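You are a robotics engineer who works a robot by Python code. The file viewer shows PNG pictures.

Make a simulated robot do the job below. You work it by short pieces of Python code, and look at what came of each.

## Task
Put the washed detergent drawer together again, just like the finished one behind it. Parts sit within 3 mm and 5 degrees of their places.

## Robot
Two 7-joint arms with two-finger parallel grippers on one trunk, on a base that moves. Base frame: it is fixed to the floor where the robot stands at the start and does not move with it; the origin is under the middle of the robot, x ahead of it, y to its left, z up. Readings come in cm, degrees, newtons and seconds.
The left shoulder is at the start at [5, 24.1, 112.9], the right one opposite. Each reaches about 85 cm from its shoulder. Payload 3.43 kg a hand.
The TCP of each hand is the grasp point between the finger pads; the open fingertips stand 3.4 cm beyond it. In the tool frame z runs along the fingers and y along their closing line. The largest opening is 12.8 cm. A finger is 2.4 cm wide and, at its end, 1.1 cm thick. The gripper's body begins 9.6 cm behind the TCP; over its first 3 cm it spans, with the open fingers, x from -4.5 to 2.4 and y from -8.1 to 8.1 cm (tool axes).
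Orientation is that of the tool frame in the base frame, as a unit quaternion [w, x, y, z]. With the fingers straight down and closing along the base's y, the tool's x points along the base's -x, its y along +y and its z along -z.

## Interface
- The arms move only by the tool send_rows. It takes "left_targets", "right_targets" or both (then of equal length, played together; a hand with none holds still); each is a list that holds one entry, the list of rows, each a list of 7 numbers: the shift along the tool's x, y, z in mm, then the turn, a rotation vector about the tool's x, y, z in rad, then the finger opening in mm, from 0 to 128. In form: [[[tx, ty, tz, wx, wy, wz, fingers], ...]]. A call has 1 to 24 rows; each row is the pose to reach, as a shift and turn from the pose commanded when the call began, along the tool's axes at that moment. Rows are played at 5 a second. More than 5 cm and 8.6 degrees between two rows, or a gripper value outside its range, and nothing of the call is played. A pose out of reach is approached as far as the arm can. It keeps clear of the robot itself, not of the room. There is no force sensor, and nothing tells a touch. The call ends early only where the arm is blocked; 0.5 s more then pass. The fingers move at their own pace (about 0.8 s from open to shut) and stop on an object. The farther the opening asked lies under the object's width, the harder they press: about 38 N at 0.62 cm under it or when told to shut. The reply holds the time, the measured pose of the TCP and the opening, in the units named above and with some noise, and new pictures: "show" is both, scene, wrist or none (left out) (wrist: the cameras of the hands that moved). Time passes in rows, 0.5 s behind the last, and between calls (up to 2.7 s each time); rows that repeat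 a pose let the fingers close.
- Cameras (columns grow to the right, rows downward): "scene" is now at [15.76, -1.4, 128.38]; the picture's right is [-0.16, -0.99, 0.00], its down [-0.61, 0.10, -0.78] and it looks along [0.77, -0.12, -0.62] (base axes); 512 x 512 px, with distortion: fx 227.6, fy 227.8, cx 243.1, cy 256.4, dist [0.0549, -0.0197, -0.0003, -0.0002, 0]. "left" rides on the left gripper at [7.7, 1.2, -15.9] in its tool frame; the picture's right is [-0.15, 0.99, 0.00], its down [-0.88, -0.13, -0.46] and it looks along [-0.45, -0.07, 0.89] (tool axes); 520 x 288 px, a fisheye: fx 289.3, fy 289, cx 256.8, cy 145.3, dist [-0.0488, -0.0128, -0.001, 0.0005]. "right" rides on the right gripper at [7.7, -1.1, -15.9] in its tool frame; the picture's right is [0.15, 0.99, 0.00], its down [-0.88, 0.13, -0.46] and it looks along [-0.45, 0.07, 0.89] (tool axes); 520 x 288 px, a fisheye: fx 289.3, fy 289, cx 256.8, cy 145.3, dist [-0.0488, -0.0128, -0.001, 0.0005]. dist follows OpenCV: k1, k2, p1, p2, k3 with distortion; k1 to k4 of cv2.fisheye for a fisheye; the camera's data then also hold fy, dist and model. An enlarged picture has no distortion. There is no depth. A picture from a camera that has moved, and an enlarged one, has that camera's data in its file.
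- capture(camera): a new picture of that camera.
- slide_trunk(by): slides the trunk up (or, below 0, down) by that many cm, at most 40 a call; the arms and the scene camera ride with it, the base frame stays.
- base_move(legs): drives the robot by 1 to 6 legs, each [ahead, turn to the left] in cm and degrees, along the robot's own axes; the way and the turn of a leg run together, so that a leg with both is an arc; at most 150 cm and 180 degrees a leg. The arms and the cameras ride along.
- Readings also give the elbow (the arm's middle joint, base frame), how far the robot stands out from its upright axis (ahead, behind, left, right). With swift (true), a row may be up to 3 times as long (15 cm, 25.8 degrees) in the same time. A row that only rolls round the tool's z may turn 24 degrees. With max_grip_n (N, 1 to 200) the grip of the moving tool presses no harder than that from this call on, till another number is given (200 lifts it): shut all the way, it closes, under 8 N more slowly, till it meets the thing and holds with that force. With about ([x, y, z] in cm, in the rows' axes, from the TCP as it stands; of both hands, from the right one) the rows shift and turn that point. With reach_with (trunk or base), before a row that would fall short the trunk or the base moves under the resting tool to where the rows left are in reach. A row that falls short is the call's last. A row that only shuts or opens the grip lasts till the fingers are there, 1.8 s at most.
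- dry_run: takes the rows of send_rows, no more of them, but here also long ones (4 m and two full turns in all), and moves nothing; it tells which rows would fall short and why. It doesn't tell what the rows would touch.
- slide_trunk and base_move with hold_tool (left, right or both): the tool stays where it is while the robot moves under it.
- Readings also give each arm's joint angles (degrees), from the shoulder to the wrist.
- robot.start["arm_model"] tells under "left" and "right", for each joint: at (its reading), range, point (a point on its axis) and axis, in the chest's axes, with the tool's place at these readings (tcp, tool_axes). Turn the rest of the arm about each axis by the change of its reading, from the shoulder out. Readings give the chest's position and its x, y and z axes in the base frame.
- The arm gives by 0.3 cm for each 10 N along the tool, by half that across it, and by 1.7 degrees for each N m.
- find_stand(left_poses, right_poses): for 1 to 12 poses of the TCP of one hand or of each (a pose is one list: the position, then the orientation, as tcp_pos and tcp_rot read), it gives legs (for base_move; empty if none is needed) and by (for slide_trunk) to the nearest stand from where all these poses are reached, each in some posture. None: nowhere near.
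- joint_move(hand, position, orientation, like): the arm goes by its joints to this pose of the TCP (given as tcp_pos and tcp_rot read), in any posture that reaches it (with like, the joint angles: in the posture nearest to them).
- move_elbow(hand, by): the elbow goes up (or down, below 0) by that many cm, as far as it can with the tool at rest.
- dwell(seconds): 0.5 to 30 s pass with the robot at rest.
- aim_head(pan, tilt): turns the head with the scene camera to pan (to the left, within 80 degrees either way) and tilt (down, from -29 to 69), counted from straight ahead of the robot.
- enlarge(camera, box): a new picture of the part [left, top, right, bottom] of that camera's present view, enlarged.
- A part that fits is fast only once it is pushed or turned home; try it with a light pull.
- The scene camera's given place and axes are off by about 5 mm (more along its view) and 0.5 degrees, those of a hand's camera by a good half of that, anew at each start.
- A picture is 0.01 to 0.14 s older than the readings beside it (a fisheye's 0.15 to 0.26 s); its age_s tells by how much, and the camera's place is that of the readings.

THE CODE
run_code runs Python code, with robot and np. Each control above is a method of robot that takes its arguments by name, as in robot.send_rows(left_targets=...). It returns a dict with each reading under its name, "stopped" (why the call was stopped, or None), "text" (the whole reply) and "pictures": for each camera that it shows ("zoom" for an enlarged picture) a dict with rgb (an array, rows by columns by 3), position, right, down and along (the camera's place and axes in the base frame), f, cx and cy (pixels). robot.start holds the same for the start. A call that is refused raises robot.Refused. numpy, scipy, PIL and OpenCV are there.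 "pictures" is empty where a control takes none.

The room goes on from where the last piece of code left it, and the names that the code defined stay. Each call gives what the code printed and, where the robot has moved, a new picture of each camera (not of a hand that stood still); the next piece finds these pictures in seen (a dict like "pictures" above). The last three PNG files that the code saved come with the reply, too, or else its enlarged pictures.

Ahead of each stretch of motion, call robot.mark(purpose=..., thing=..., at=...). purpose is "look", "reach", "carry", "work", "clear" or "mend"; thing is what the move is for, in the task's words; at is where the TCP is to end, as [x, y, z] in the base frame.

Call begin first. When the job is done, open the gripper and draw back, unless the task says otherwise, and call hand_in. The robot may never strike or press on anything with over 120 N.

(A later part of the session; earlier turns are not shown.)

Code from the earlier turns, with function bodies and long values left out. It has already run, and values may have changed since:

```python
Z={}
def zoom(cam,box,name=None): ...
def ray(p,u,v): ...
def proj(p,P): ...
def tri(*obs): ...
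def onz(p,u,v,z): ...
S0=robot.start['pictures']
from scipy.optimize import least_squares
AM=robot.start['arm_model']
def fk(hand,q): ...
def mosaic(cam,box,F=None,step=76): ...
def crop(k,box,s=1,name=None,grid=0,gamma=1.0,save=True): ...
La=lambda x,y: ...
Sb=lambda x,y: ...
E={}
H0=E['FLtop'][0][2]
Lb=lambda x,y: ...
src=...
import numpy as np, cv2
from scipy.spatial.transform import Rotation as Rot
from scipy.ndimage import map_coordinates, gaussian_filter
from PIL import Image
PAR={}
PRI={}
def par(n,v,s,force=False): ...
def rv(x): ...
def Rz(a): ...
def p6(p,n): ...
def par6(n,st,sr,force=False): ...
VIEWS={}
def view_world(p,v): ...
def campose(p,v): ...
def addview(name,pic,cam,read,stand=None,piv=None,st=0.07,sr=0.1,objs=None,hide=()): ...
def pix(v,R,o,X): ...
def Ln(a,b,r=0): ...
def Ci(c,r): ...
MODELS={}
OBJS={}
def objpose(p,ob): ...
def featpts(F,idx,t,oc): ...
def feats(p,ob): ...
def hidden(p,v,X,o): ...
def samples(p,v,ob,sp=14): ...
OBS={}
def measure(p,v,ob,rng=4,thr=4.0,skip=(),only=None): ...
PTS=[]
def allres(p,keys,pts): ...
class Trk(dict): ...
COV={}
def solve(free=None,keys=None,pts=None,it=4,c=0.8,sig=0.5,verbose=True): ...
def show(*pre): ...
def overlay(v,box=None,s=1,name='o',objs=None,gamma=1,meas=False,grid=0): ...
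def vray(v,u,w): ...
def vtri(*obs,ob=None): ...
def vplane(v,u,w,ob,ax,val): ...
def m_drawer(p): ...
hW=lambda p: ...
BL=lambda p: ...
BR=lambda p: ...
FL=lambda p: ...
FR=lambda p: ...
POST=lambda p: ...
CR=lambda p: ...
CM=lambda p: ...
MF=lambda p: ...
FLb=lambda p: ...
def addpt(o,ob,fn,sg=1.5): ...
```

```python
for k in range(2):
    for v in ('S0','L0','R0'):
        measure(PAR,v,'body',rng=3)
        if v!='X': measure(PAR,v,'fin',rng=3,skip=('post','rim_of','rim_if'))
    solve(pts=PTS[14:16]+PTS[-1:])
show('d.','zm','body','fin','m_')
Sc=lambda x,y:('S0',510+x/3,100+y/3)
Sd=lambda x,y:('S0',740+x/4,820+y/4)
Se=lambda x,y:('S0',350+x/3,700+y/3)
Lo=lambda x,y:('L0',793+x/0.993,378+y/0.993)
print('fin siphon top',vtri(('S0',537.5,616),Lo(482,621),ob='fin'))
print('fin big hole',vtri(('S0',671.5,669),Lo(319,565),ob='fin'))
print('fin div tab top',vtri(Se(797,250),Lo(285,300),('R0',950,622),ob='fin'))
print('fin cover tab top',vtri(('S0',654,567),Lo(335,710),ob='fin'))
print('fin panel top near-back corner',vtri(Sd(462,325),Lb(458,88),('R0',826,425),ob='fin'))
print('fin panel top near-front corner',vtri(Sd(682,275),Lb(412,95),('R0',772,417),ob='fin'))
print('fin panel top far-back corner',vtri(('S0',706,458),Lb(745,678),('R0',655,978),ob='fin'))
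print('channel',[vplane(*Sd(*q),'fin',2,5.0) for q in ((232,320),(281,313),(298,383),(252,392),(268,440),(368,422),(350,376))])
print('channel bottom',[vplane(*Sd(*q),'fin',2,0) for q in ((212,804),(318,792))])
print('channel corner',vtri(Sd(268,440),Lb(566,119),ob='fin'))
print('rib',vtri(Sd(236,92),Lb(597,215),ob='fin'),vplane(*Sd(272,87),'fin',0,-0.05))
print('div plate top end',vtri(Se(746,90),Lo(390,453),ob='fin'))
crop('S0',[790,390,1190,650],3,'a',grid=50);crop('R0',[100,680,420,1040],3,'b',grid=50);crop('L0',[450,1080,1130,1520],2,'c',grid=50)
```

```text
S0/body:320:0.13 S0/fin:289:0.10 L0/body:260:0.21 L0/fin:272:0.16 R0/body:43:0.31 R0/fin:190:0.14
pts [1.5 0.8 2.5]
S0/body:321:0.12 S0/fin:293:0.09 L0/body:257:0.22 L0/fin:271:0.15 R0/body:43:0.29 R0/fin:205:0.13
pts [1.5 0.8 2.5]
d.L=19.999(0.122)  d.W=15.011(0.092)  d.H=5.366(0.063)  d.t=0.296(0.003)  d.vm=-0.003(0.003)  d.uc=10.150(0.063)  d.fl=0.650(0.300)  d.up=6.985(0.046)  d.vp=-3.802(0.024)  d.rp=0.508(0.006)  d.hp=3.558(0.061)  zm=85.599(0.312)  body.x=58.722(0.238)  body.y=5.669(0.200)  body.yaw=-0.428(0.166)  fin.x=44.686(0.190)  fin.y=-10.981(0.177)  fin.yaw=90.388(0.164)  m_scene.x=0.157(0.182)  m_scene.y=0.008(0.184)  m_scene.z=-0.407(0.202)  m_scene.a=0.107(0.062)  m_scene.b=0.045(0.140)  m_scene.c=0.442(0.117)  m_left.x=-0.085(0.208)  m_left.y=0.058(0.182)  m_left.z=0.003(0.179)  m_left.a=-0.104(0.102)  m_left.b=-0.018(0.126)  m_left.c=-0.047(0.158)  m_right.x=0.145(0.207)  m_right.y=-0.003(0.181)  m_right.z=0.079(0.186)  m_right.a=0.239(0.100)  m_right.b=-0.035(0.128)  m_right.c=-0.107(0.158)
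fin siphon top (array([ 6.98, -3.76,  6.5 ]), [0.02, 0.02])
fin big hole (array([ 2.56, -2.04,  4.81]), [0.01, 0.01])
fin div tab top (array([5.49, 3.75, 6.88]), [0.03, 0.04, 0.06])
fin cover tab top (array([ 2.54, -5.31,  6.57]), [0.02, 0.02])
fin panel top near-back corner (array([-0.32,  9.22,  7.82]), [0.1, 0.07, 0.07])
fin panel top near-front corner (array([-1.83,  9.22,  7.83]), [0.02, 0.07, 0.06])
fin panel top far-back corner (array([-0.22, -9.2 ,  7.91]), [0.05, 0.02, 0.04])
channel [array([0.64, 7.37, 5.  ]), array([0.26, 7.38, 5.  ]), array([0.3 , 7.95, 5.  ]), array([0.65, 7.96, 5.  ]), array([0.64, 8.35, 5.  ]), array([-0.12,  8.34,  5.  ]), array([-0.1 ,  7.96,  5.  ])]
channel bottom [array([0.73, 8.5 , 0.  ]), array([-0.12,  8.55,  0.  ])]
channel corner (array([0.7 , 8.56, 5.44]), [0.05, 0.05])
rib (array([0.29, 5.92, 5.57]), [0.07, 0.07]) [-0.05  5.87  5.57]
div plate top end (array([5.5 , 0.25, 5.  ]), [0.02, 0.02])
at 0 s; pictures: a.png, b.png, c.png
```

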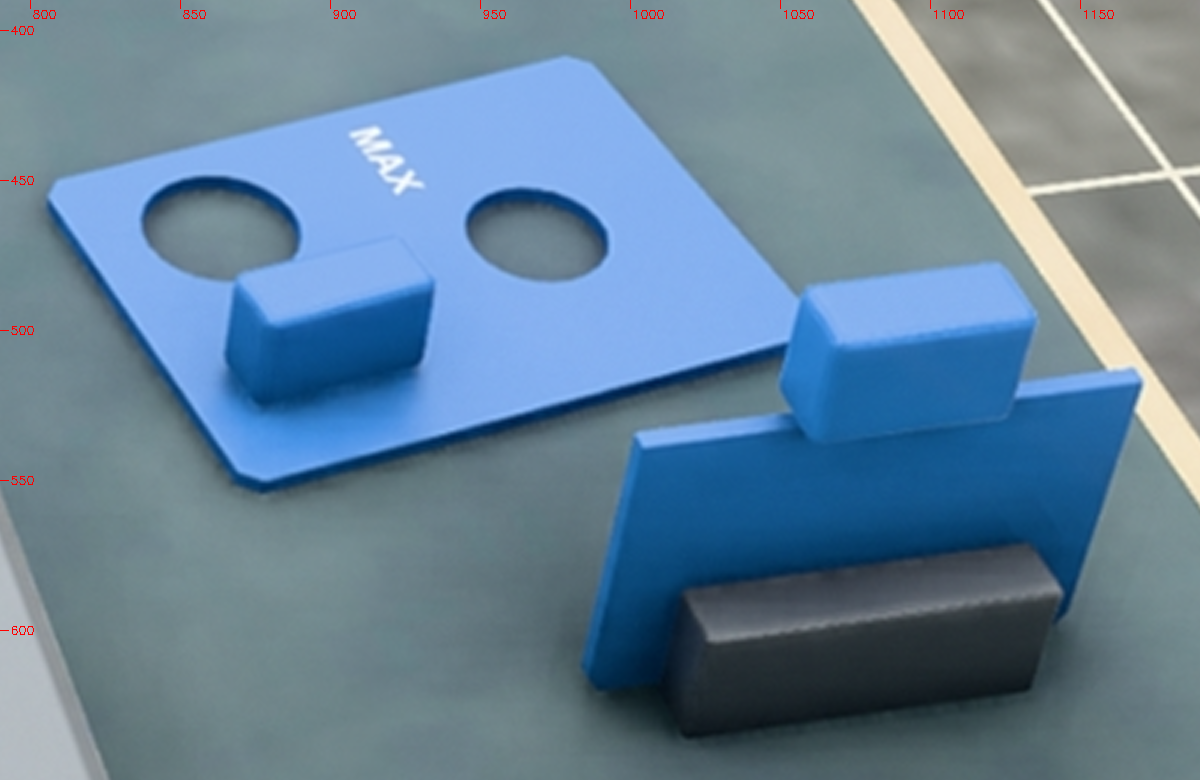

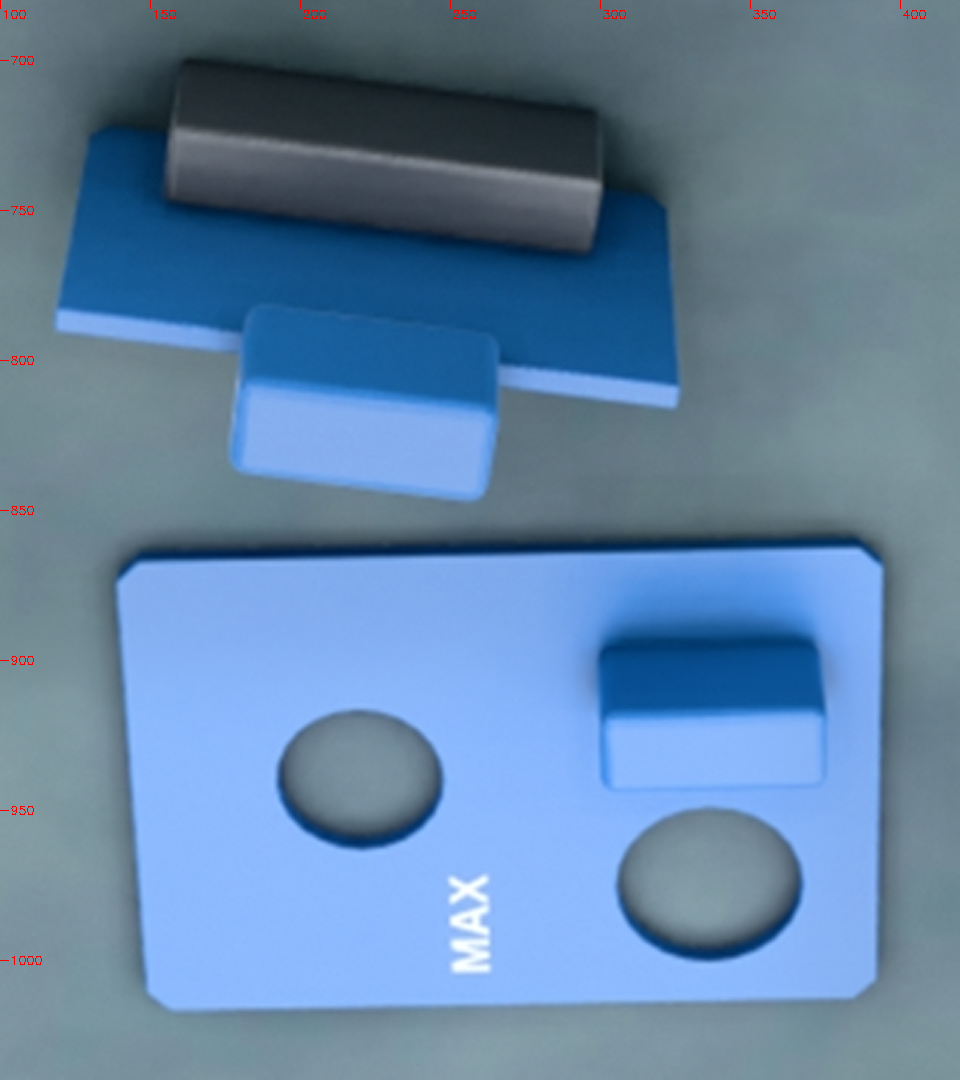

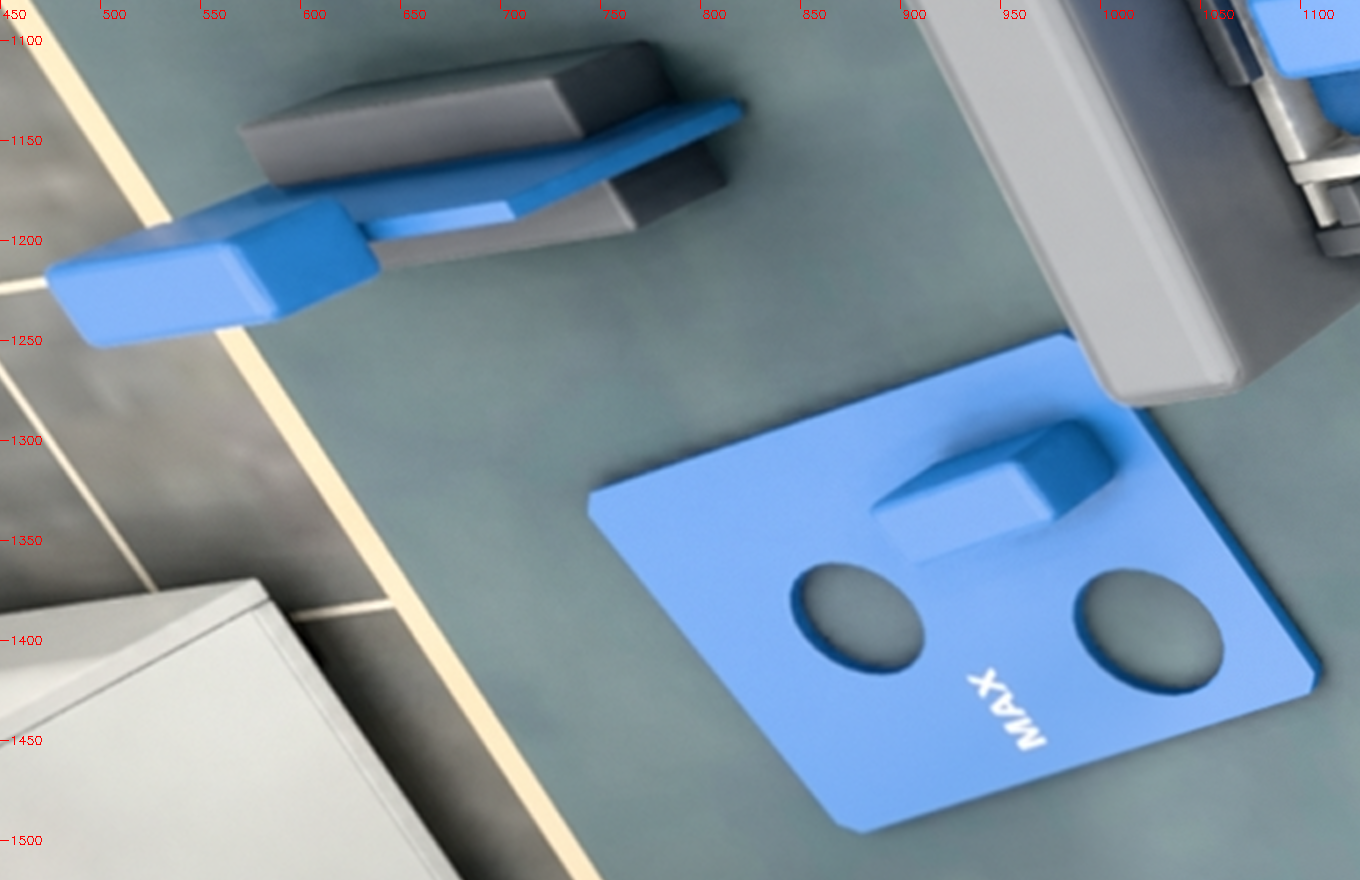

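```python
src2=r'''
def G(p,pre,ks): return [p[pre+'.'+k] for k in ks.split()]
def rbox(f,n,x0,x1,y0,y1,z0,z1,r,bottom=True):
    """silhouette edges of a rounded box; hidden() and sil filter pick the visible ones"""
    X=(x0+r,x1-r);Y=(y0+r,y1-r);Zz=(z0+r,z1-r);e=0.05
    for s,sn in ((1,'p'),(-1,'m')):
        for i in (0,1):
            for j in (0,1):
                if j==1 or bottom:
                    f['%s_x%d%d%s'%(n,i,j,sn)]=Ln((X[0]+e,Y[i],Zz[j]),(X[1]-e,Y[i],Zz[j]),s*r)
                    f['%s_y%d%d%s'%(n,i,j,sn)]=Ln((X[i],Y[0]+e,Zz[j]),(X[i],Y[1]-e,Zz[j]),s*r)
                f['%s_z%d%d%s'%(n,i,j,sn)]=Ln((X[i],Y[j],Zz[0]+e),(X[i],Y[j],Zz[1]-e),s*r)
    k=r*0.33
    return [(x0,x1,*Y,*Zz),(*X,y0,y1,*Zz),(*X,*Y,z0,z1),(x0+k,x1-k,y0+k,y1-k,*Zz),(x0+k,x1-k,*Y,z0+k,z1-k),(*X,y0+k,y1-k,z0+k,z1-k)]
def m_cover(p):
    L,W,t,hx,hy,hr,bx,by,br,tx,ty,tl,tw,th,r=G(p,'c','L W t hx hy hr bx by br tx ty tl tw th r');f={};c=0.45
    for s,n in ((1,'p'),(-1,'m')):
        for z,zn in ((t,'t'),(0,'b')):
            f['e'+zn+'y'+n]=Ln((-L/2+c,s*W/2,z),(L/2-c,s*W/2,z));f['e'+zn+'x'+n]=Ln((s*L/2,-W/2+c,z),(s*L/2,W/2-c,z))
    f['hole_s']=Ci((hx,hy,t),hr);f['hole_b']=Ci((bx,by,t),br)
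    b=rbox(f,'tab',tx-tl/2,tx+tl/2,ty-tw/2,ty+tw/2,t-r,th,r,False)
    return f,b+[(-L/2,L/2,-W/2,W/2,0,t)]
def m_div(p):
    W,t,h,tl,tw,z0,th,r=G(p,'v','W t h tl tw z0 th r');f={}
    for s,n in ((1,'p'),(-1,'m')):
        for s2,n2 in ((1,'p'),(-1,'m')):
            f['top'+n+n2]=Ln((s*t/2,s2*(tl/2+.1),h),(s*t/2,s2*(W/2-.05),h))
            f['side'+n+n2]=Ln((s*t/2,s2*W/2,.45),(s*t/2,s2*W/2,h-.05))
        f['bot'+n]=Ln((s*t/2,-W/2+.4,0),(s*t/2,W/2-.4,0))
        f['end'+n]=Ln((-t/2+.05,s*W/2,h),(t/2-.05,s*W/2,h))
    b=rbox(f,'tab',-tw/2,tw/2,-tl/2,tl/2,z0,th,r)
    return f,b+[(-t/2,t/2,-W/2,W/2,0,h)]
def m_sip(p):
    r,R,hf,h,rt,ht=G(p,'s','r R hf h rt ht');f={}
    for s,n in ((1,'p'),(-1,'m')): f['sil'+n]=Ln((0,0,hf+.3),(0,0,h-.35),s*r)
    f['fl_t']=Ci((0,0,hf),R);f['fl_b']=Ci((0,0,0),R);f['top']=Ci((0,0,h),rt)
    return f,[(0,0,r,0,h-.25),(0,0,R,0,hf)]
def m_panel(p):
    T,W,H,r,yo,yw,yi,xo,xl,hc,yr,xr,zr=G(p,'p','T W H r yo yw yi xo xl hc yr xr zr');f={}
    b=rbox(f,'sil',-T,0,-W/2,W/2,0,H,r)
    for s,n in ((1,'l'),(-1,'r')):
        f['ch_vo'+n]=Ln((xo,s*yo,.2),(xo,s*yo,hc-.1));f['ch_vi'+n]=Ln((xo,s*yi,.4),(xo,s*yi,hc-.1));f['ch_vb'+n]=Ln((0,s*yo,.4),(0,s*yo,hc-.1))
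        f['ch_tx'+n]=Ln((xo,s*(yi+.05),hc),(xo,s*(yo-.05),hc));f['ch_ty'+n]=Ln((.05,s*yo,hc),(xo-.05,s*yo,hc))
        f['ch_bx'+n]=Ln((xo,s*(yw+.03),0),(xo,s*(yo-.03),0));f['ch_by'+n]=Ln((.05,s*yo,0),(xo-.05,s*yo,0))
        b+=[(0,xo,s*yw,s*yo,0,hc),(xl,xo,s*yi,s*yw,0,hc)]
    f['rib']=Ln((xr,-yr+.1,zr),(xr,yr-.1,zr))
    return f,b+[(0,xr,-yr,yr,zr-.25,zr)]
def m_stand(p): return {'x':Ln((0,0,-9),(0,0,-8))},[(-1.45,-.2,-2.55,2.55,0,1.75),(.2,1.45,-2.55,2.55,0,1.75)]
MODELS.update(cover=m_cover,div=m_div,sip=m_sip,panel=m_panel,stand=m_stand)
def child(ob,model,parent,xyz,s=(.2,.2,.2),sr=(0.3,0.3,1),yaw=0):
    par6(ob,s,sr,True)
    for k,v in zip('xyz',xyz): PAR[ob+'.'+k]=v;PRI[ob+'.'+k]=(v,PRI[ob+'.'+k][1])
    def fn(p):
        Rp,tp=objpose(p,parent);R,t=p6(p,ob);return Rp@Rz(yaw)@R,Rp@t+tp
    OBJS[ob]=dict(model=model,posefn=fn)
def onmat(ob,model,x,y,yaw,sy=5,tilt=0):
    par(ob+'.x',x,2,True);par(ob+'.y',y,2,True);par(ob+'.yaw',yaw,sy,True);par(ob+'.tilt',0,tilt,True)
    OBJS[ob]=dict(model=model,posefn=lambda p:(Rz(p[ob+'.yaw'])@rv([0,np.radians(p[ob+'.tilt']),0]),np.array([p[ob+'.x'],p[ob+'.y'],p['zm']])))
'''
open('fitlib2.py','w').write(src2);exec(src2)
for n,v in dict(L=9.55,W=6.9,t=.25,hx=1.85,hy=-.12,hr=1.05,bx=-2.6,by=1.63,br=1.2,tx=-2.6,ty=-1.63,tl=2.7,tw=1.25,th=2.0,r=.2).items(): par('c.'+n,v,0.2 if n!='r' else .02,True)
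for n,v in dict(W=6.9,t=.3,h=4.7,tl=3.0,tw=1.25,z0=4.6,th=6.6,r=.2).items(): par('v.'+n,v,0.2 if n!='r' else .02,True)
for n,v in dict(r=.9,R=1.4,hf=.3,h=6.2,rt=.68,ht=0).items(): par('s.'+n,v,0.2,True)
for n,v in dict(T=2.0,W=18.8,H=7.95,r=.35,yo=8.57,yw=8.17,yi=7.57,xo=.8,xl=.42,hc=5.4,yr=5.9,xr=.35,zr=5.6).items(): par('p.'+n,v,0.2 if n!='r' else .03,True)
child('fcover','cover','fin',(5.15,-3.675,4.55));child('fdiv','div','fin',(5.5,3.675,0.3),sr=(0,1,.5));child('fsip','sip','fin',(7,-3.8,.3),s=(.1,.1,.02),sr=0);child('fpanel','panel','fin',(-.08,0,0),s=(.1,.1,.1),sr=(0,.3,.3))
Ra=lambda x,y:('R0',100+x/3,680+y/3);Sa=lambda x,y:('S0',790+x/3,390+y/3);Lc=lambda x,y:('L0',450+x/2,1080+y/2)
hs=vtri(Ra(360,779),Sa(537,234),Lc(857,618))[0];hb=vtri(Ra(709,883),Sa(221,228),Lc(1148,632))[0];print(hs,hb)
yaw=np.degrees(np.arctan2(*(hs-hb)[1::-1])-np.arctan2(-1.75,4.45));c=hs-Rz(yaw)@[1.85,-.12,0];print(yaw,c)
onmat('cover','cover',c[0],c[1],yaw)
a=vtri(Ra(679,396),Sa(640,440),Lc(511,209))[0];b=vtri(Ra(56,320),Sa(1137,375))[0];print(a,b,np.linalg.norm(a-b))
onmat('div','div',*((a+b)/2)[:2],np.degrees(np.arctan2(*(a-b)[1::-1]))-90,tilt=1)
OBJS['dstand']=dict(model='stand',posefn=lambda p:objpose(p,'div'))
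s=vplane(*Sc(479,775),'body',2,.3);Rb,tb=objpose(PAR,'body');s=Rb@s+tb;print(s);onmat('sip','sip',s[0],s[1],0,0)
a=Rb@vplane(*Sc(124,606),'body',2,0)+tb;b=Rb@vplane(*Sc(1055,516),'body',2,0)+tb;print(a,b,np.linalg.norm(a-b))
yaw=np.degrees(np.arctan2(*(b-a)[1::-1]))-90;c=(a+b)/2-Rz(yaw)@[.8,0,0];onmat('panel','panel',c[0],c[1],yaw)
ALL=['body','fin','fcover','fdiv','fsip','fpanel','cover','div','dstand','sip','panel']
for v in VIEWS: VIEWS[v]['objs']=list(ALL)
overlay('S0',[430,100,1200,1060],1.45,'a');overlay('R0',[100,330,1020,1230],1.4,'b');overlay('L0',[450,380,1500,1520],1.2,'c')
```

```text
[ 59.71 -24.88  85.77] [ 60.65 -20.2   85.77]
-79.84584850574498 [ 59.51 -23.03  85.77]
[ 51.19 -22.36  90.15] [ 51.29 -29.28  90.1 ] 6.924329614396437
[ 69.94 -12.99  85.9 ]
[76.23 -7.81 85.6 ] [ 76.15 -24.92  85.6 ] 17.109410637506624
a box 430 100 1200 1060 s 1.45
b box 100 330 1020 1230 s 1.4
c box 450 380 1500 1520 s 1.2
at 0 s; pictures: a.png, b.png, c.png
```

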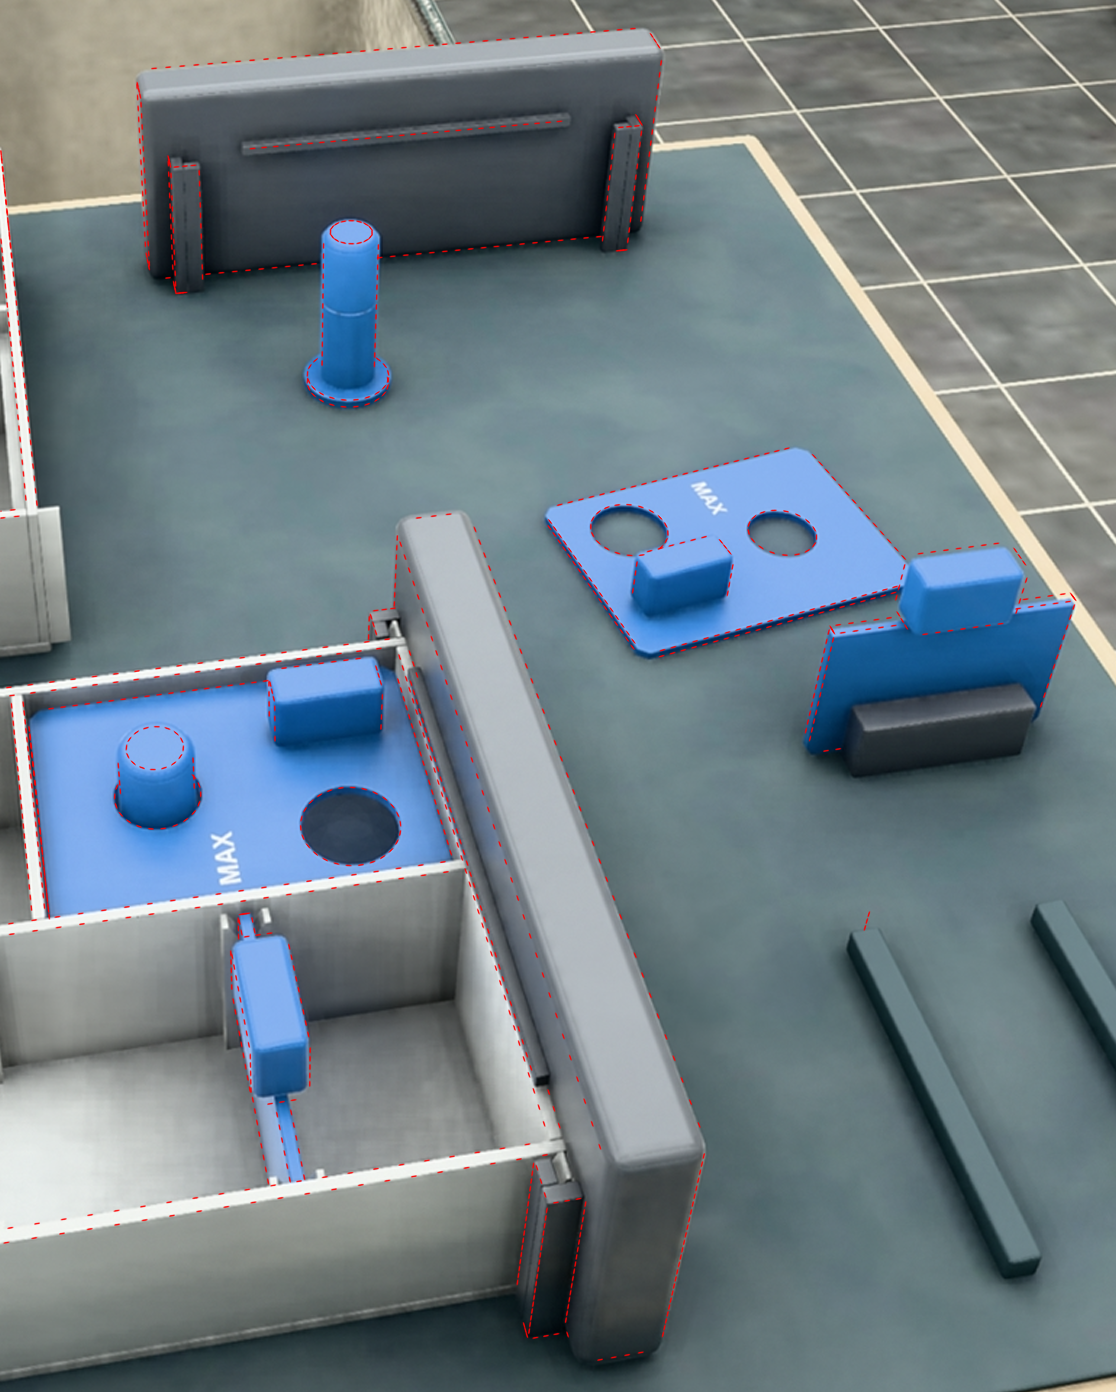

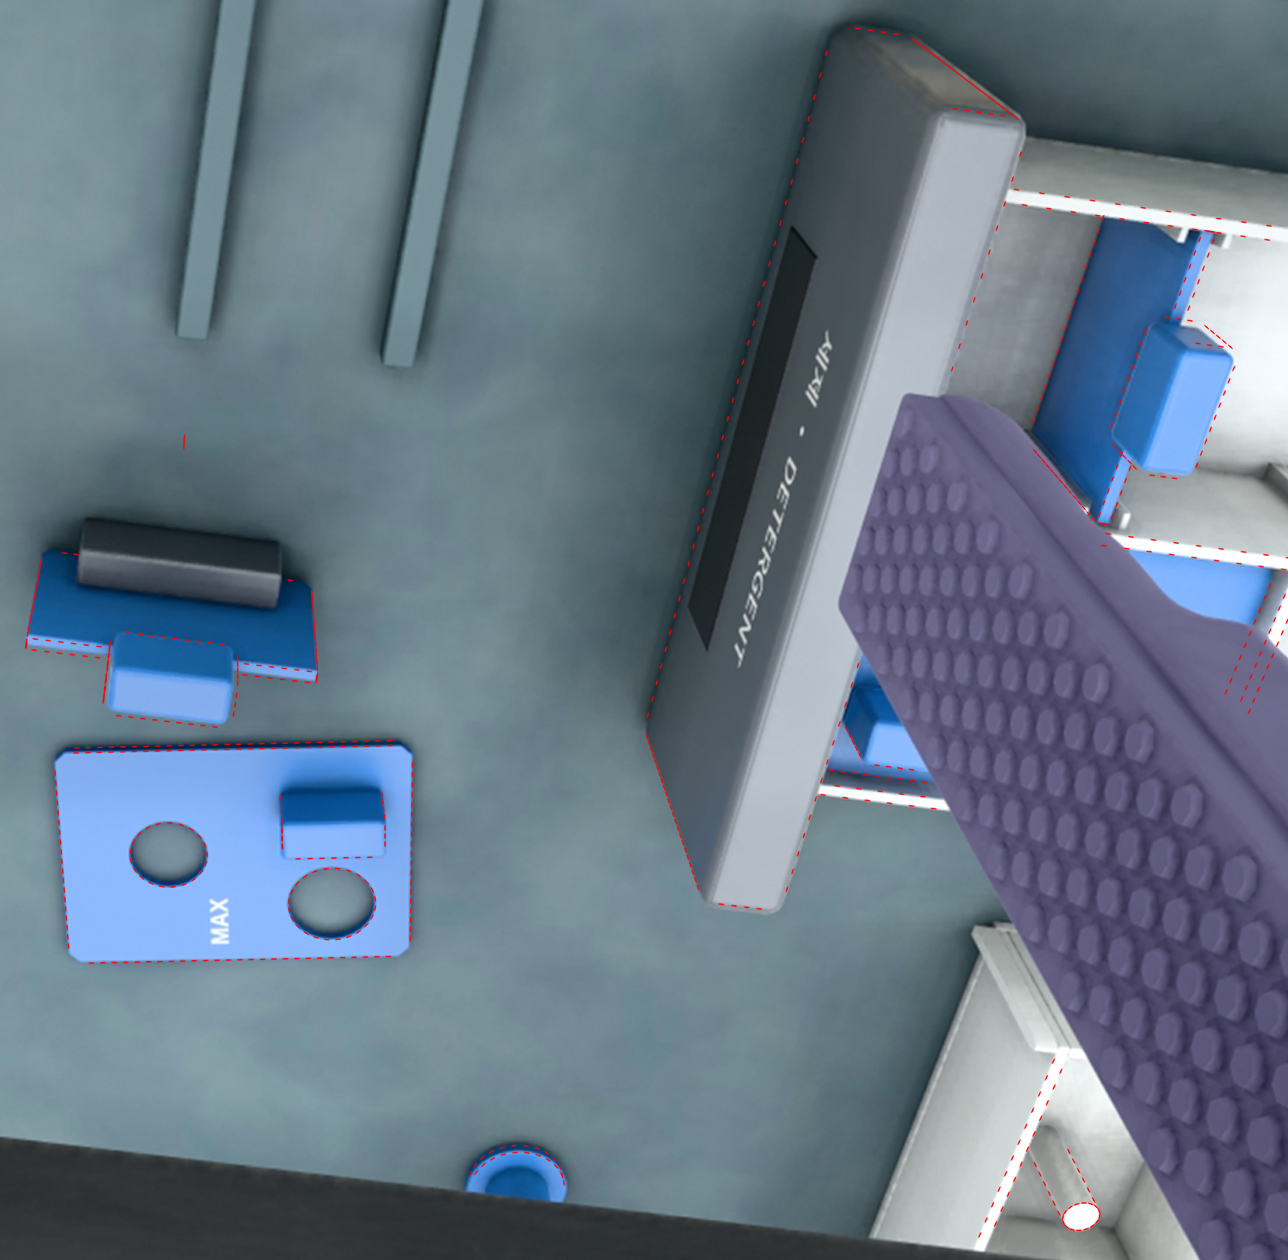

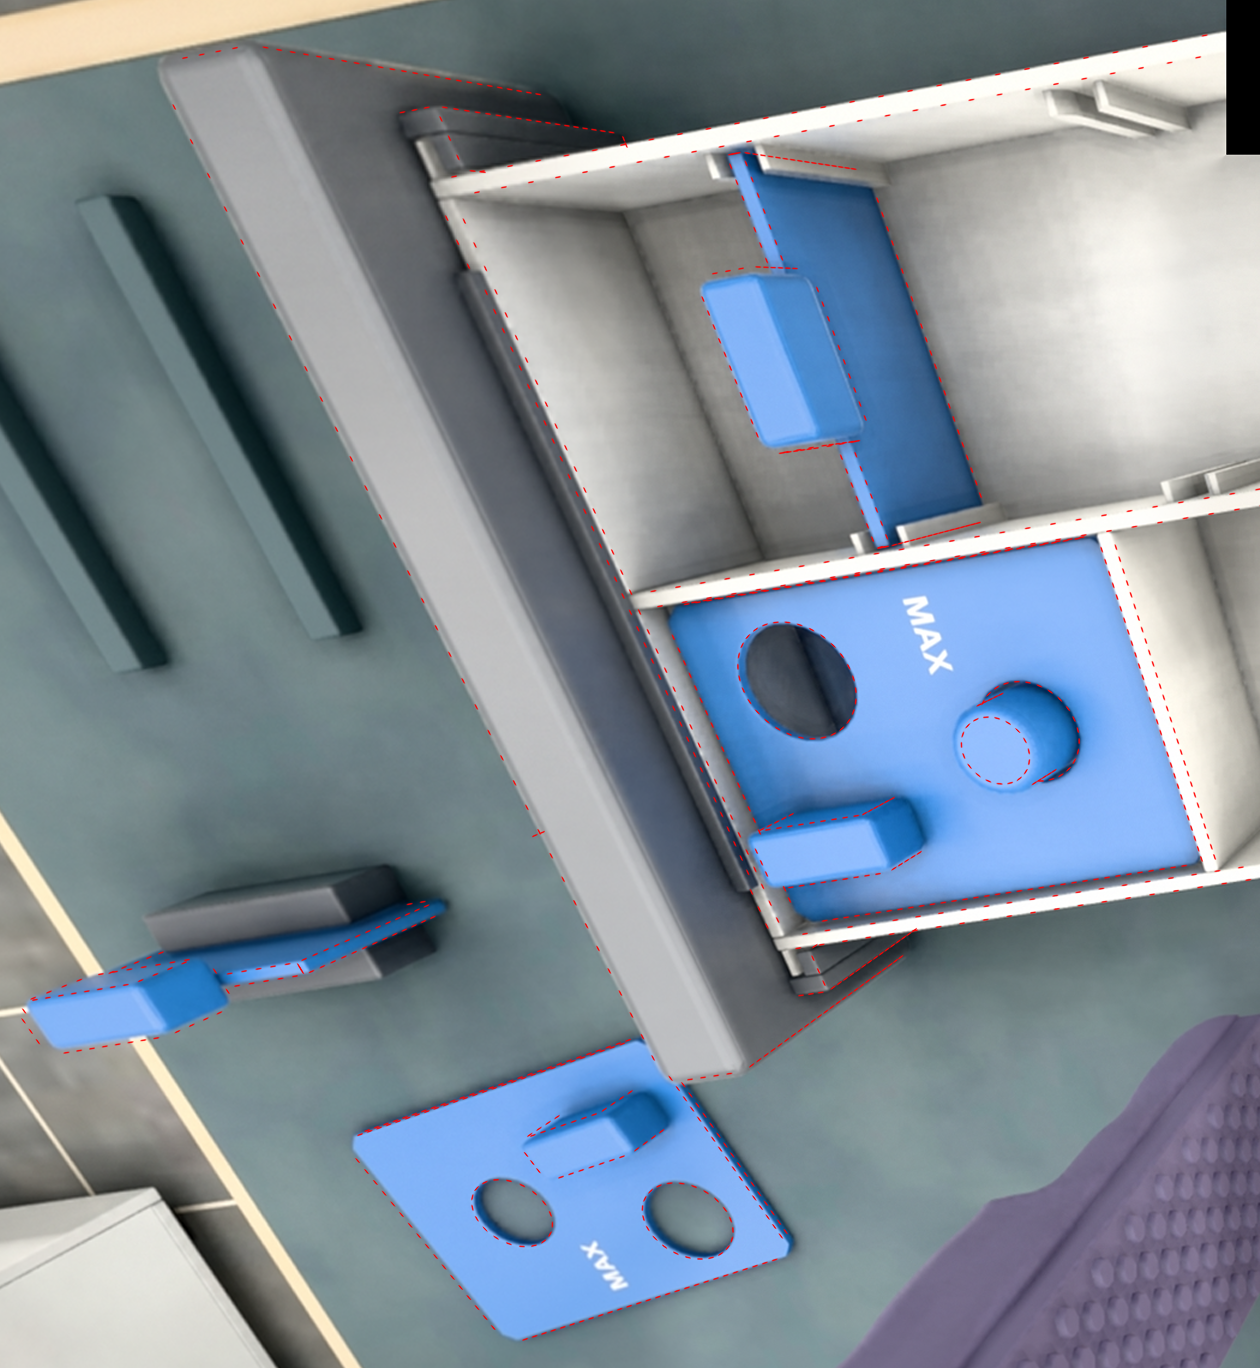

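```python
PAR['v.h']=4.6;PAR['v.th']=6.5;PAR['v.tl']=2.8;PAR['v.tw']=1.2;PAR['v.z0']=4.6;PAR['s.R']=1.5;PAR['p.W']=19;PAR['fdiv.z']=.4;PAR['c.tl']=2.6;PAR['c.tw']=1.2
PRI['fsip.z']=(.3,.2)
SKIP=dict(fin=('post','rim_of','rim_if'),fcover=('e',),fdiv=('side',),fpanel=('rib',),dstand=('x',))
def meas_all(views,rng=3,objs=None):
    for v in views:
        for ob in (objs or VIEWS[v]['objs']): measure(PAR,v,ob,rng=rng,skip=SKIP.get(ob,()))
PTS[:]=PTS[14:16]+PTS[-1:]
for rng in (4,3,2):
    meas_all(VIEWS,rng);solve(it=2,verbose=rng==2)
show('d.','zm','body','fin','m_');show('c.','cover','fcover');show('v.','div','fdiv');show('s.','sip','fsip');show('p.','panel','fpanel')
overlay('S0',[500,100,1200,660],2,'a');overlay('S0',[430,430,940,1060],2,'b')
```

```text
S0/body:320:0.14 S0/fin:293:0.11 L0/body:257:0.19 L0/fin:271:0.17 R0/body:43:0.32 R0/fin:204:0.13 S0/fcover:43:0.17 S0/fdiv:48:0.20 S0/fsip:17:0.37 S0/fpanel:88:0.29 S0/cover:105:0.16 S0/div:56:0.15 S0/sip:47:0.32 S0/panel:134:0.25 L0/fcover:43:0.33 L0/fdiv:63:0.26 L0/fsip:22:0.25 L0/fpanel:100:0.32 L0/cover:113:0.19 L0/div:51:0.32 L0/panel:17:0.39 R0/fcover:5:0.27 R0/fdiv:52:0.15 R0/fpanel:80:0.22 R0/cover:116:0.15 R0/div:65:0.13 R0/sip:14:0.14
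pts [2.3 1.  2.8]
d.L=19.963(0.081)  d.W=14.982(0.061)  d.H=5.438(0.026)  d.t=0.296(0.003)  d.vm=-0.003(0.003)  d.uc=10.133(0.042)  d.fl=0.650(0.300)  d.up=6.973(0.031)  d.vp=-3.795(0.017)  d.rp=0.506(0.005)  d.hp=3.635(0.024)  zm=85.610(0.240)  body.x=58.677(0.202)  body.y=5.623(0.188)  body.yaw=-0.425(0.164)  fin.x=44.673(0.177)  fin.y=-10.999(0.170)  fin.yaw=90.391(0.163)  m_scene.x=0.180(0.176)  m_scene.y=-0.046(0.174)  m_scene.z=-0.397(0.189)  m_scene.a=0.094(0.054)  m_scene.b=0.050(0.136)  m_scene.c=0.424(0.113)  m_left.x=-0.118(0.186)  m_left.y=0.044(0.177)  m_left.z=-0.004(0.177)  m_left.a=-0.122(0.096)  m_left.b=-0.054(0.116)  m_left.c=-0.074(0.156)  m_right.x=0.186(0.185)  m_right.y=0.003(0.177)  m_right.z=0.101(0.180)  m_right.a=0.226(0.096)  m_right.b=-0.048(0.115)  m_right.c=-0.101(0.156)
c.L=9.521(0.040)  c.W=6.874(0.029)  c.t=0.265(0.010)  c.hx=1.845(0.012)  c.hy=-0.123(0.010)  c.hr=1.062(0.007)  c.bx=-2.598(0.014)  c.by=1.593(0.011)  c.br=1.196(0.006)  c.tx=-2.647(0.014)  c.ty=-1.624(0.011)  c.tl=2.682(0.015)  c.tw=1.184(0.011)  c.th=2.060(0.022)  c.r=0.199(0.016)  fcover.x=5.144(0.025)  fcover.y=-3.665(0.018)  fcover.z=4.613(0.027)  fcover.a=-0.161(0.243)  fcover.b=0.169(0.210)  fcover.c=-0.144(0.171)  cover.x=59.483(0.206)  cover.y=-23.023(0.193)  cover.yaw=-80.128(0.180)  cover.tilt=0.000(0.000)
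v.W=6.886(0.029)  v.t=0.273(0.005)  v.h=4.658(0.021)  v.tl=2.788(0.012)  v.tw=1.199(0.008)  v.z0=4.659(0.024)  v.th=6.592(0.029)  v.r=0.207(0.013)  fdiv.x=5.480(0.025)  fdiv.y=3.662(0.015)  fdiv.z=0.391(0.013)  fdiv.a=0.000(0.000)  fdiv.b=-0.019(0.070)  fdiv.c=0.123(0.066)  div.x=51.193(0.193)  div.y=-25.803(0.190)  div.yaw=0.348(0.175)  div.tilt=-0.098(0.091)
s.r=0.948(0.006)  s.R=1.488(0.014)  s.hf=0.339(0.023)  s.h=6.204(0.036)  s.rt=0.765(0.007)  s.ht=0.000(0.200)  fsip.x=6.975(0.031)  fsip.y=-3.797(0.017)  fsip.z=0.359(0.033)  fsip.a=0.000(0.000)  fsip.b=0.000(0.000)  fsip.c=0.000(0.000)  sip.x=69.943(0.227)  sip.y=-13.001(0.197)  sip.yaw=0.000(0.000)  sip.tilt=0.000(0.000)
p.T=1.961(0.012)  p.W=18.924(0.077)  p.H=8.006(0.035)  p.r=0.383(0.015)  p.yo=8.545(0.035)  p.yw=8.170(0.200)  p.yi=7.571(0.032)  p.xo=0.790(0.009)  p.xl=0.420(0.200)  p.hc=5.324(0.025)  p.yr=5.900(0.200)  p.xr=0.305(0.171)  p.zr=5.674(0.106)  fpanel.x=-0.061(0.015)  fpanel.y=0.009(0.005)  fpanel.z=0.120(0.015)  fpanel.a=0.000(0.000)  fpanel.b=-0.074(0.075)  fpanel.c=0.001(0.031)  panel.x=76.947(0.246)  panel.y=-16.422(0.210)  panel.yaw=-179.932(0.182)  panel.tilt=0.000(0.000)
a box 500 100 1200 660 s 2
b box 430 430 940 1060 s 2
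at 0 s; pictures: a.png, b.png
```

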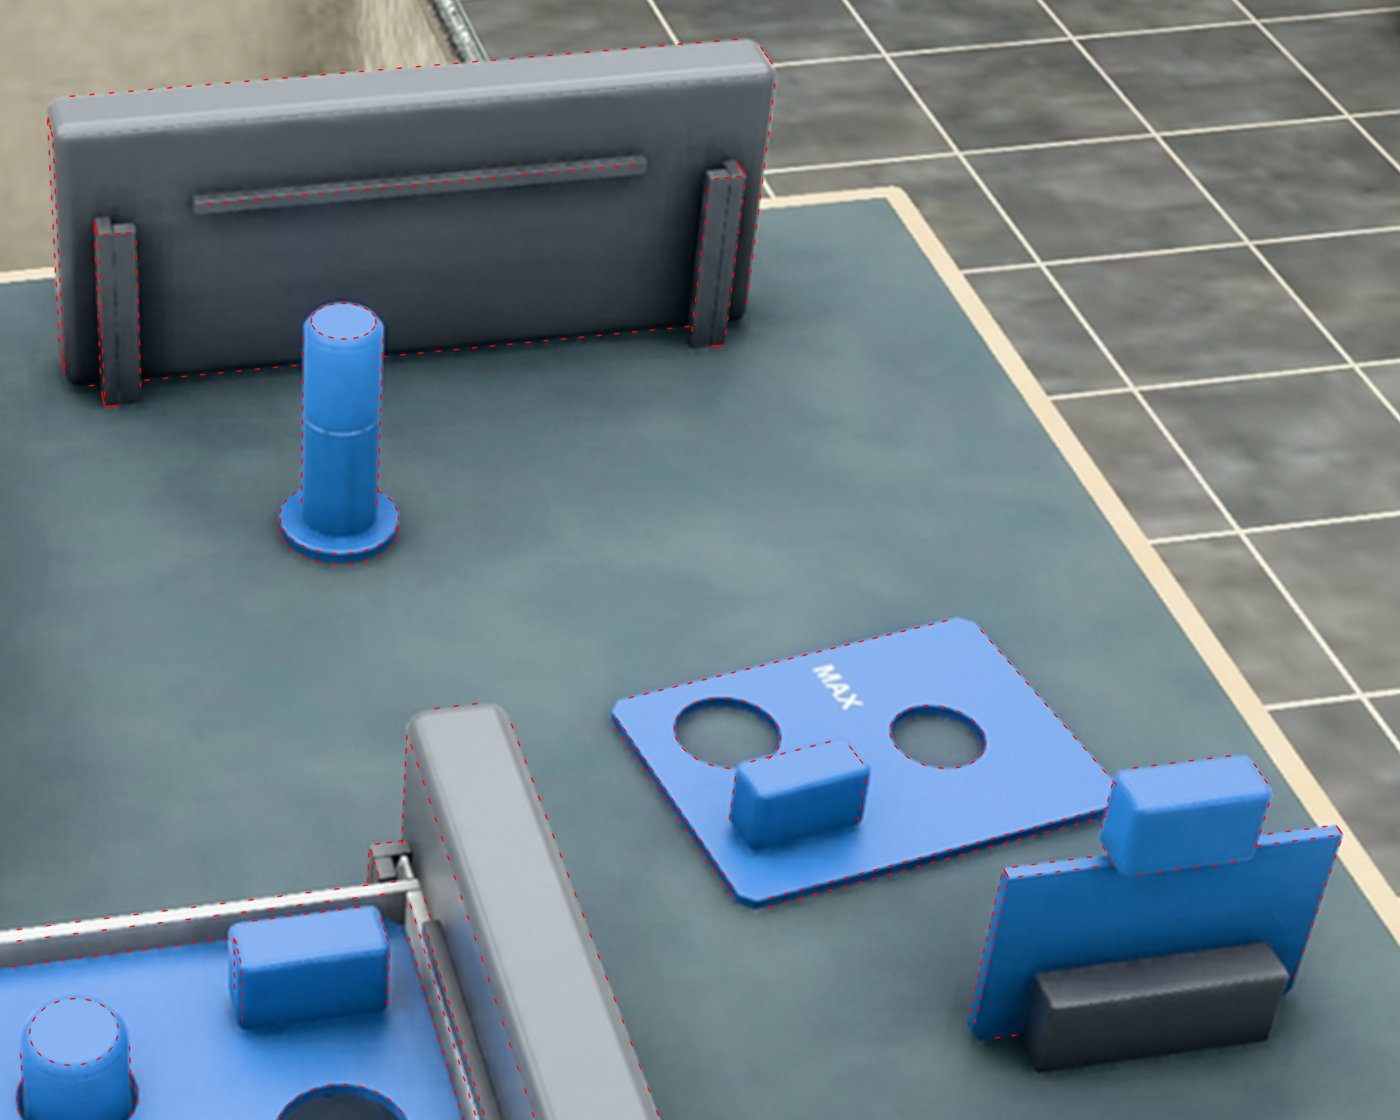

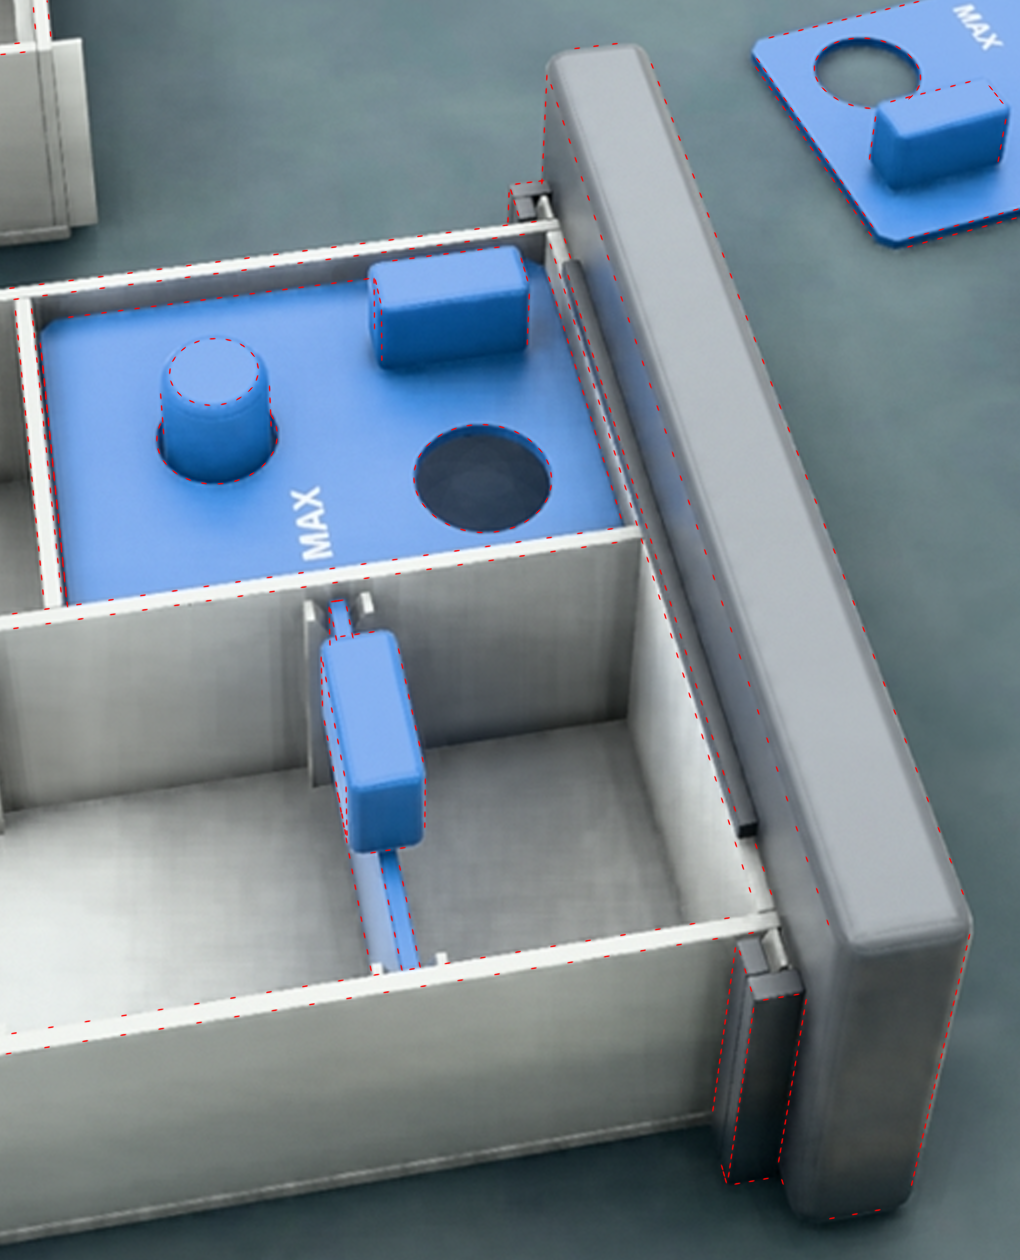

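```python
R_DOWN=np.diag([-1.,1,-1])
def Rtool(psi): return Rz(psi)@R_DOWN
def ik(hand,P,R,q0):
    rg=np.array(AM[hand]['range']);mid=rg.mean(1);hw=(rg[:,1]-rg[:,0])/2
    def f(q):
        p,r,_=fk(hand,q)
        return np.r_[(p-P)*10,Rot.from_matrix(r@R.T).as_rotvec()*500,0.5*((q-mid)/hw)**3,(q-q0)*0.003]
    s=least_squares(f,np.clip(q0,rg[:,0]+1,rg[:,1]-1),bounds=(rg[:,0],rg[:,1]));return s.x,np.linalg.norm(s.fun[:6])/10
poses=dict(sipG=([70,-13,93.5],0),sipP=([65.6,1.8,99.5],0),covG=([57.4,-20.7,90],-80),covP=([61.2,.3,94.5],0),divG=([51.2,-25.8,94],-90),divP=([64.2,9.3,100],-90),divP2=([64.2,9.3,94],-90),panUp=([78,-16.4,103],-90),panG=([78,-16.4,95],-90),panM=([70,-8,103],0),panP=([57.6,5.6,101],90),panP2=([57.6,5.6,95],90))
for a,th in ((15,0),(11,15),(10,20),(11,20)):
    t=np.radians(th);pos=np.array([a*np.sinc(t/np.pi),a*(1-np.cos(t))/t if t else 0,112.81]);Rc=Rz(th)
    q=np.array(AM['right']['at']);print('stand',a,th,pos, 'left hand',Rc@[50.5,12.35,0]+pos)
    for n,(P,psi) in poses.items():
        q,e=ik('right',Rc.T@(P-pos),Rc.T@Rtool(psi),q);print('  ',n,q.round(0),round(e,2),(Rc@fk('right',q)[2][3]+pos).round(0))
```

```text
stand 15 0 [ 15.     0.   112.81] left hand [ 65.5   12.35 112.81]
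   sipG [-66. 147.  65.  90. 110. -76.  50.] 6.19 [ 45. -39. 123.]
   sipP [-66. 147.  79. 102. 110. -81.  67.] 14.48 [ 45. -39. 123.]
   covG [-55. 140.  48. 112. 109. -65. 138.] 0.0 [ 41. -43. 126.]
   covP [-66. 147.  74. 109. 108. -76.  71.] 11.92 [ 45. -39. 123.]
   divG [-37. 128.  37. 125. 112. -69. 145.] 0.0 [ 33. -48. 128.]
   divP [-66. 147.  81. 107. 110. -79. 162.] 20.17 [ 45. -39. 124.]
   divP2 [-66. 147.  74. 109. 108. -72. 162.] 20.52 [ 45. -39. 123.]
   panUp [-66. 147.  74.  74. 109. -89. 128.] 9.35 [ 45. -39. 123.]
   panG [-66. 147.  63.  78. 112. -77. 129.] 9.47 [ 45. -40. 123.]
   panM [-66. 147.  80.  89. 110. -89.  55.] 9.25 [ 45. -39. 123.]
   panP [-66. 147.  84. 112. 111. -82. -12.] 15.06 [ 45. -39. 124.]
   panP2 [-66. 147.  77. 114. 108. -75. -12.] 15.32 [ 45. -39. 123.]
stand 11 15 [ 10.87   1.43 112.81] left hand [ 56.46  26.43 112.81]
   sipG [-59. 142.  47.  81. 118. -74.  45.] 0.0 [ 48. -32. 125.]
   sipP [-66. 147.  74.  88. 110. -86.  67.] 3.93 [ 50. -29. 123.]
   covG [-38. 122.  27. 117. 107. -66. 136.] 0.0 [ 40. -42. 125.]
   covP [-66. 147.  68.  96. 109. -79.  73.] 1.45 [ 50. -29. 123.]
   divG [ -2. 117.  -1. 129. 110. -71. 141.] 0.0 [ 32. -47. 127.]
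   divP [-66. 147.  77.  94. 110. -84. 163.] 9.64 [ 50. -29. 123.]
   divP2 [-66. 147.  69.  97. 109. -76. 163.] 10.03 [ 50. -29. 123.]
   panUp [-66. 147.  66.  49. 112. -95. 118.] 0.69 [ 50. -29. 123.]
   panG [-66. 147.  49.  56. 122. -80. 118.] 0.73 [ 50. -29. 123.]
   panM [-59. 147.  63.  73. 117. -90.  49.] 0.0 [ 49. -29. 126.]
   panP [-66. 147.  81. 101. 110. -88.  -9.] 4.73 [ 50. -29. 124.]
   panP2 [-66. 147.  72. 104. 108. -79.  -9.] 5.02 [ 50. -29. 123.]
stand 10 20 [  9.8    1.73 112.81] left hand [ 53.03  30.6  112.81]
   sipG [-54. 136.  41.  84. 118. -73.  45.] 0.0 [ 48. -32. 125.]
   sipP [-66. 147.  72.  82. 110. -88.  66.] 0.27 [ 51. -25. 123.]
   covG [-28. 114.  18. 118. 103. -70. 135.] 0.0 [ 40. -43. 123.]
   covP [-58. 146.  55.  97. 115. -73.  71.] 0.0 [ 50. -26. 126.]
   divG [ 12. 121. -19. 130. 112. -67. 137.] 0.0 [ 31. -45. 128.]
   divP [-66. 147.  75.  89. 110. -86. 163.] 5.96 [ 51. -25. 123.]
   divP2 [-66. 147.  66.  92. 110. -77. 163.] 6.36 [ 51. -25. 123.]
   panUp [-60. 143.  52.  50. 120. -92. 115.] 0.0 [ 50. -28. 125.]
   panG [-64. 141.  46.  57. 122. -80. 117.] 0.0 [ 51. -28. 123.]
   panM [-53. 141.  54.  76. 120. -87.  48.] 0.0 [ 49. -29. 127.]
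   panP [-66. 147.  80.  97. 110. -90.  -8.] 1.1 [ 51. -25. 123.]
   panP2 [-66. 147.  70. 100. 109. -80.  -8.] 1.4 [ 51. -25. 123.]
stand 11 20 [ 10.78   1.9  112.81] left hand [ 54.01  30.78 112.81]
   sipG [-52. 134.  40.  87. 118. -72.  46.] 0.0 [ 49. -33. 125.]
   sipP [-64. 147.  69.  84. 112. -87.  67.] 0.0 [ 52. -25. 124.]
   covG [-25. 113.  16. 121. 103. -70. 136.] 0.0 [ 40. -43. 123.]
   covP [-57. 145.  55.  99. 115. -73.  72.] 0.0 [ 51. -27. 126.]
   divG [ 15. 122. -22. 132. 112. -67. 137.] 0.0 [ 31. -45. 129.]
   divP [-66. 147.  75.  90. 110. -86. 164.] 5.51 [ 52. -25. 123.]
   divP2 [-66. 147.  67.  94. 109. -77. 165.] 5.92 [ 52. -25. 123.]
   panUp [-58. 141.  51.  55. 120. -91. 117.] 0.0 [ 51. -29. 125.]
   panG [-62. 140.  44.  61. 122. -79. 119.] 0.0 [ 51. -29. 123.]
   panM [-51. 140.  53.  79. 120. -87.  49.] 0.0 [ 49. -30. 127.]
   panP [-66. 147.  80.  98. 110. -90.  -6.] 0.78 [ 52. -25. 124.]
   panP2 [-66. 147.  70. 102. 108. -80.  -6.] 1.09 [ 52. -25. 123.]
at 0 s; pictures: none, as the robot has not moved
```

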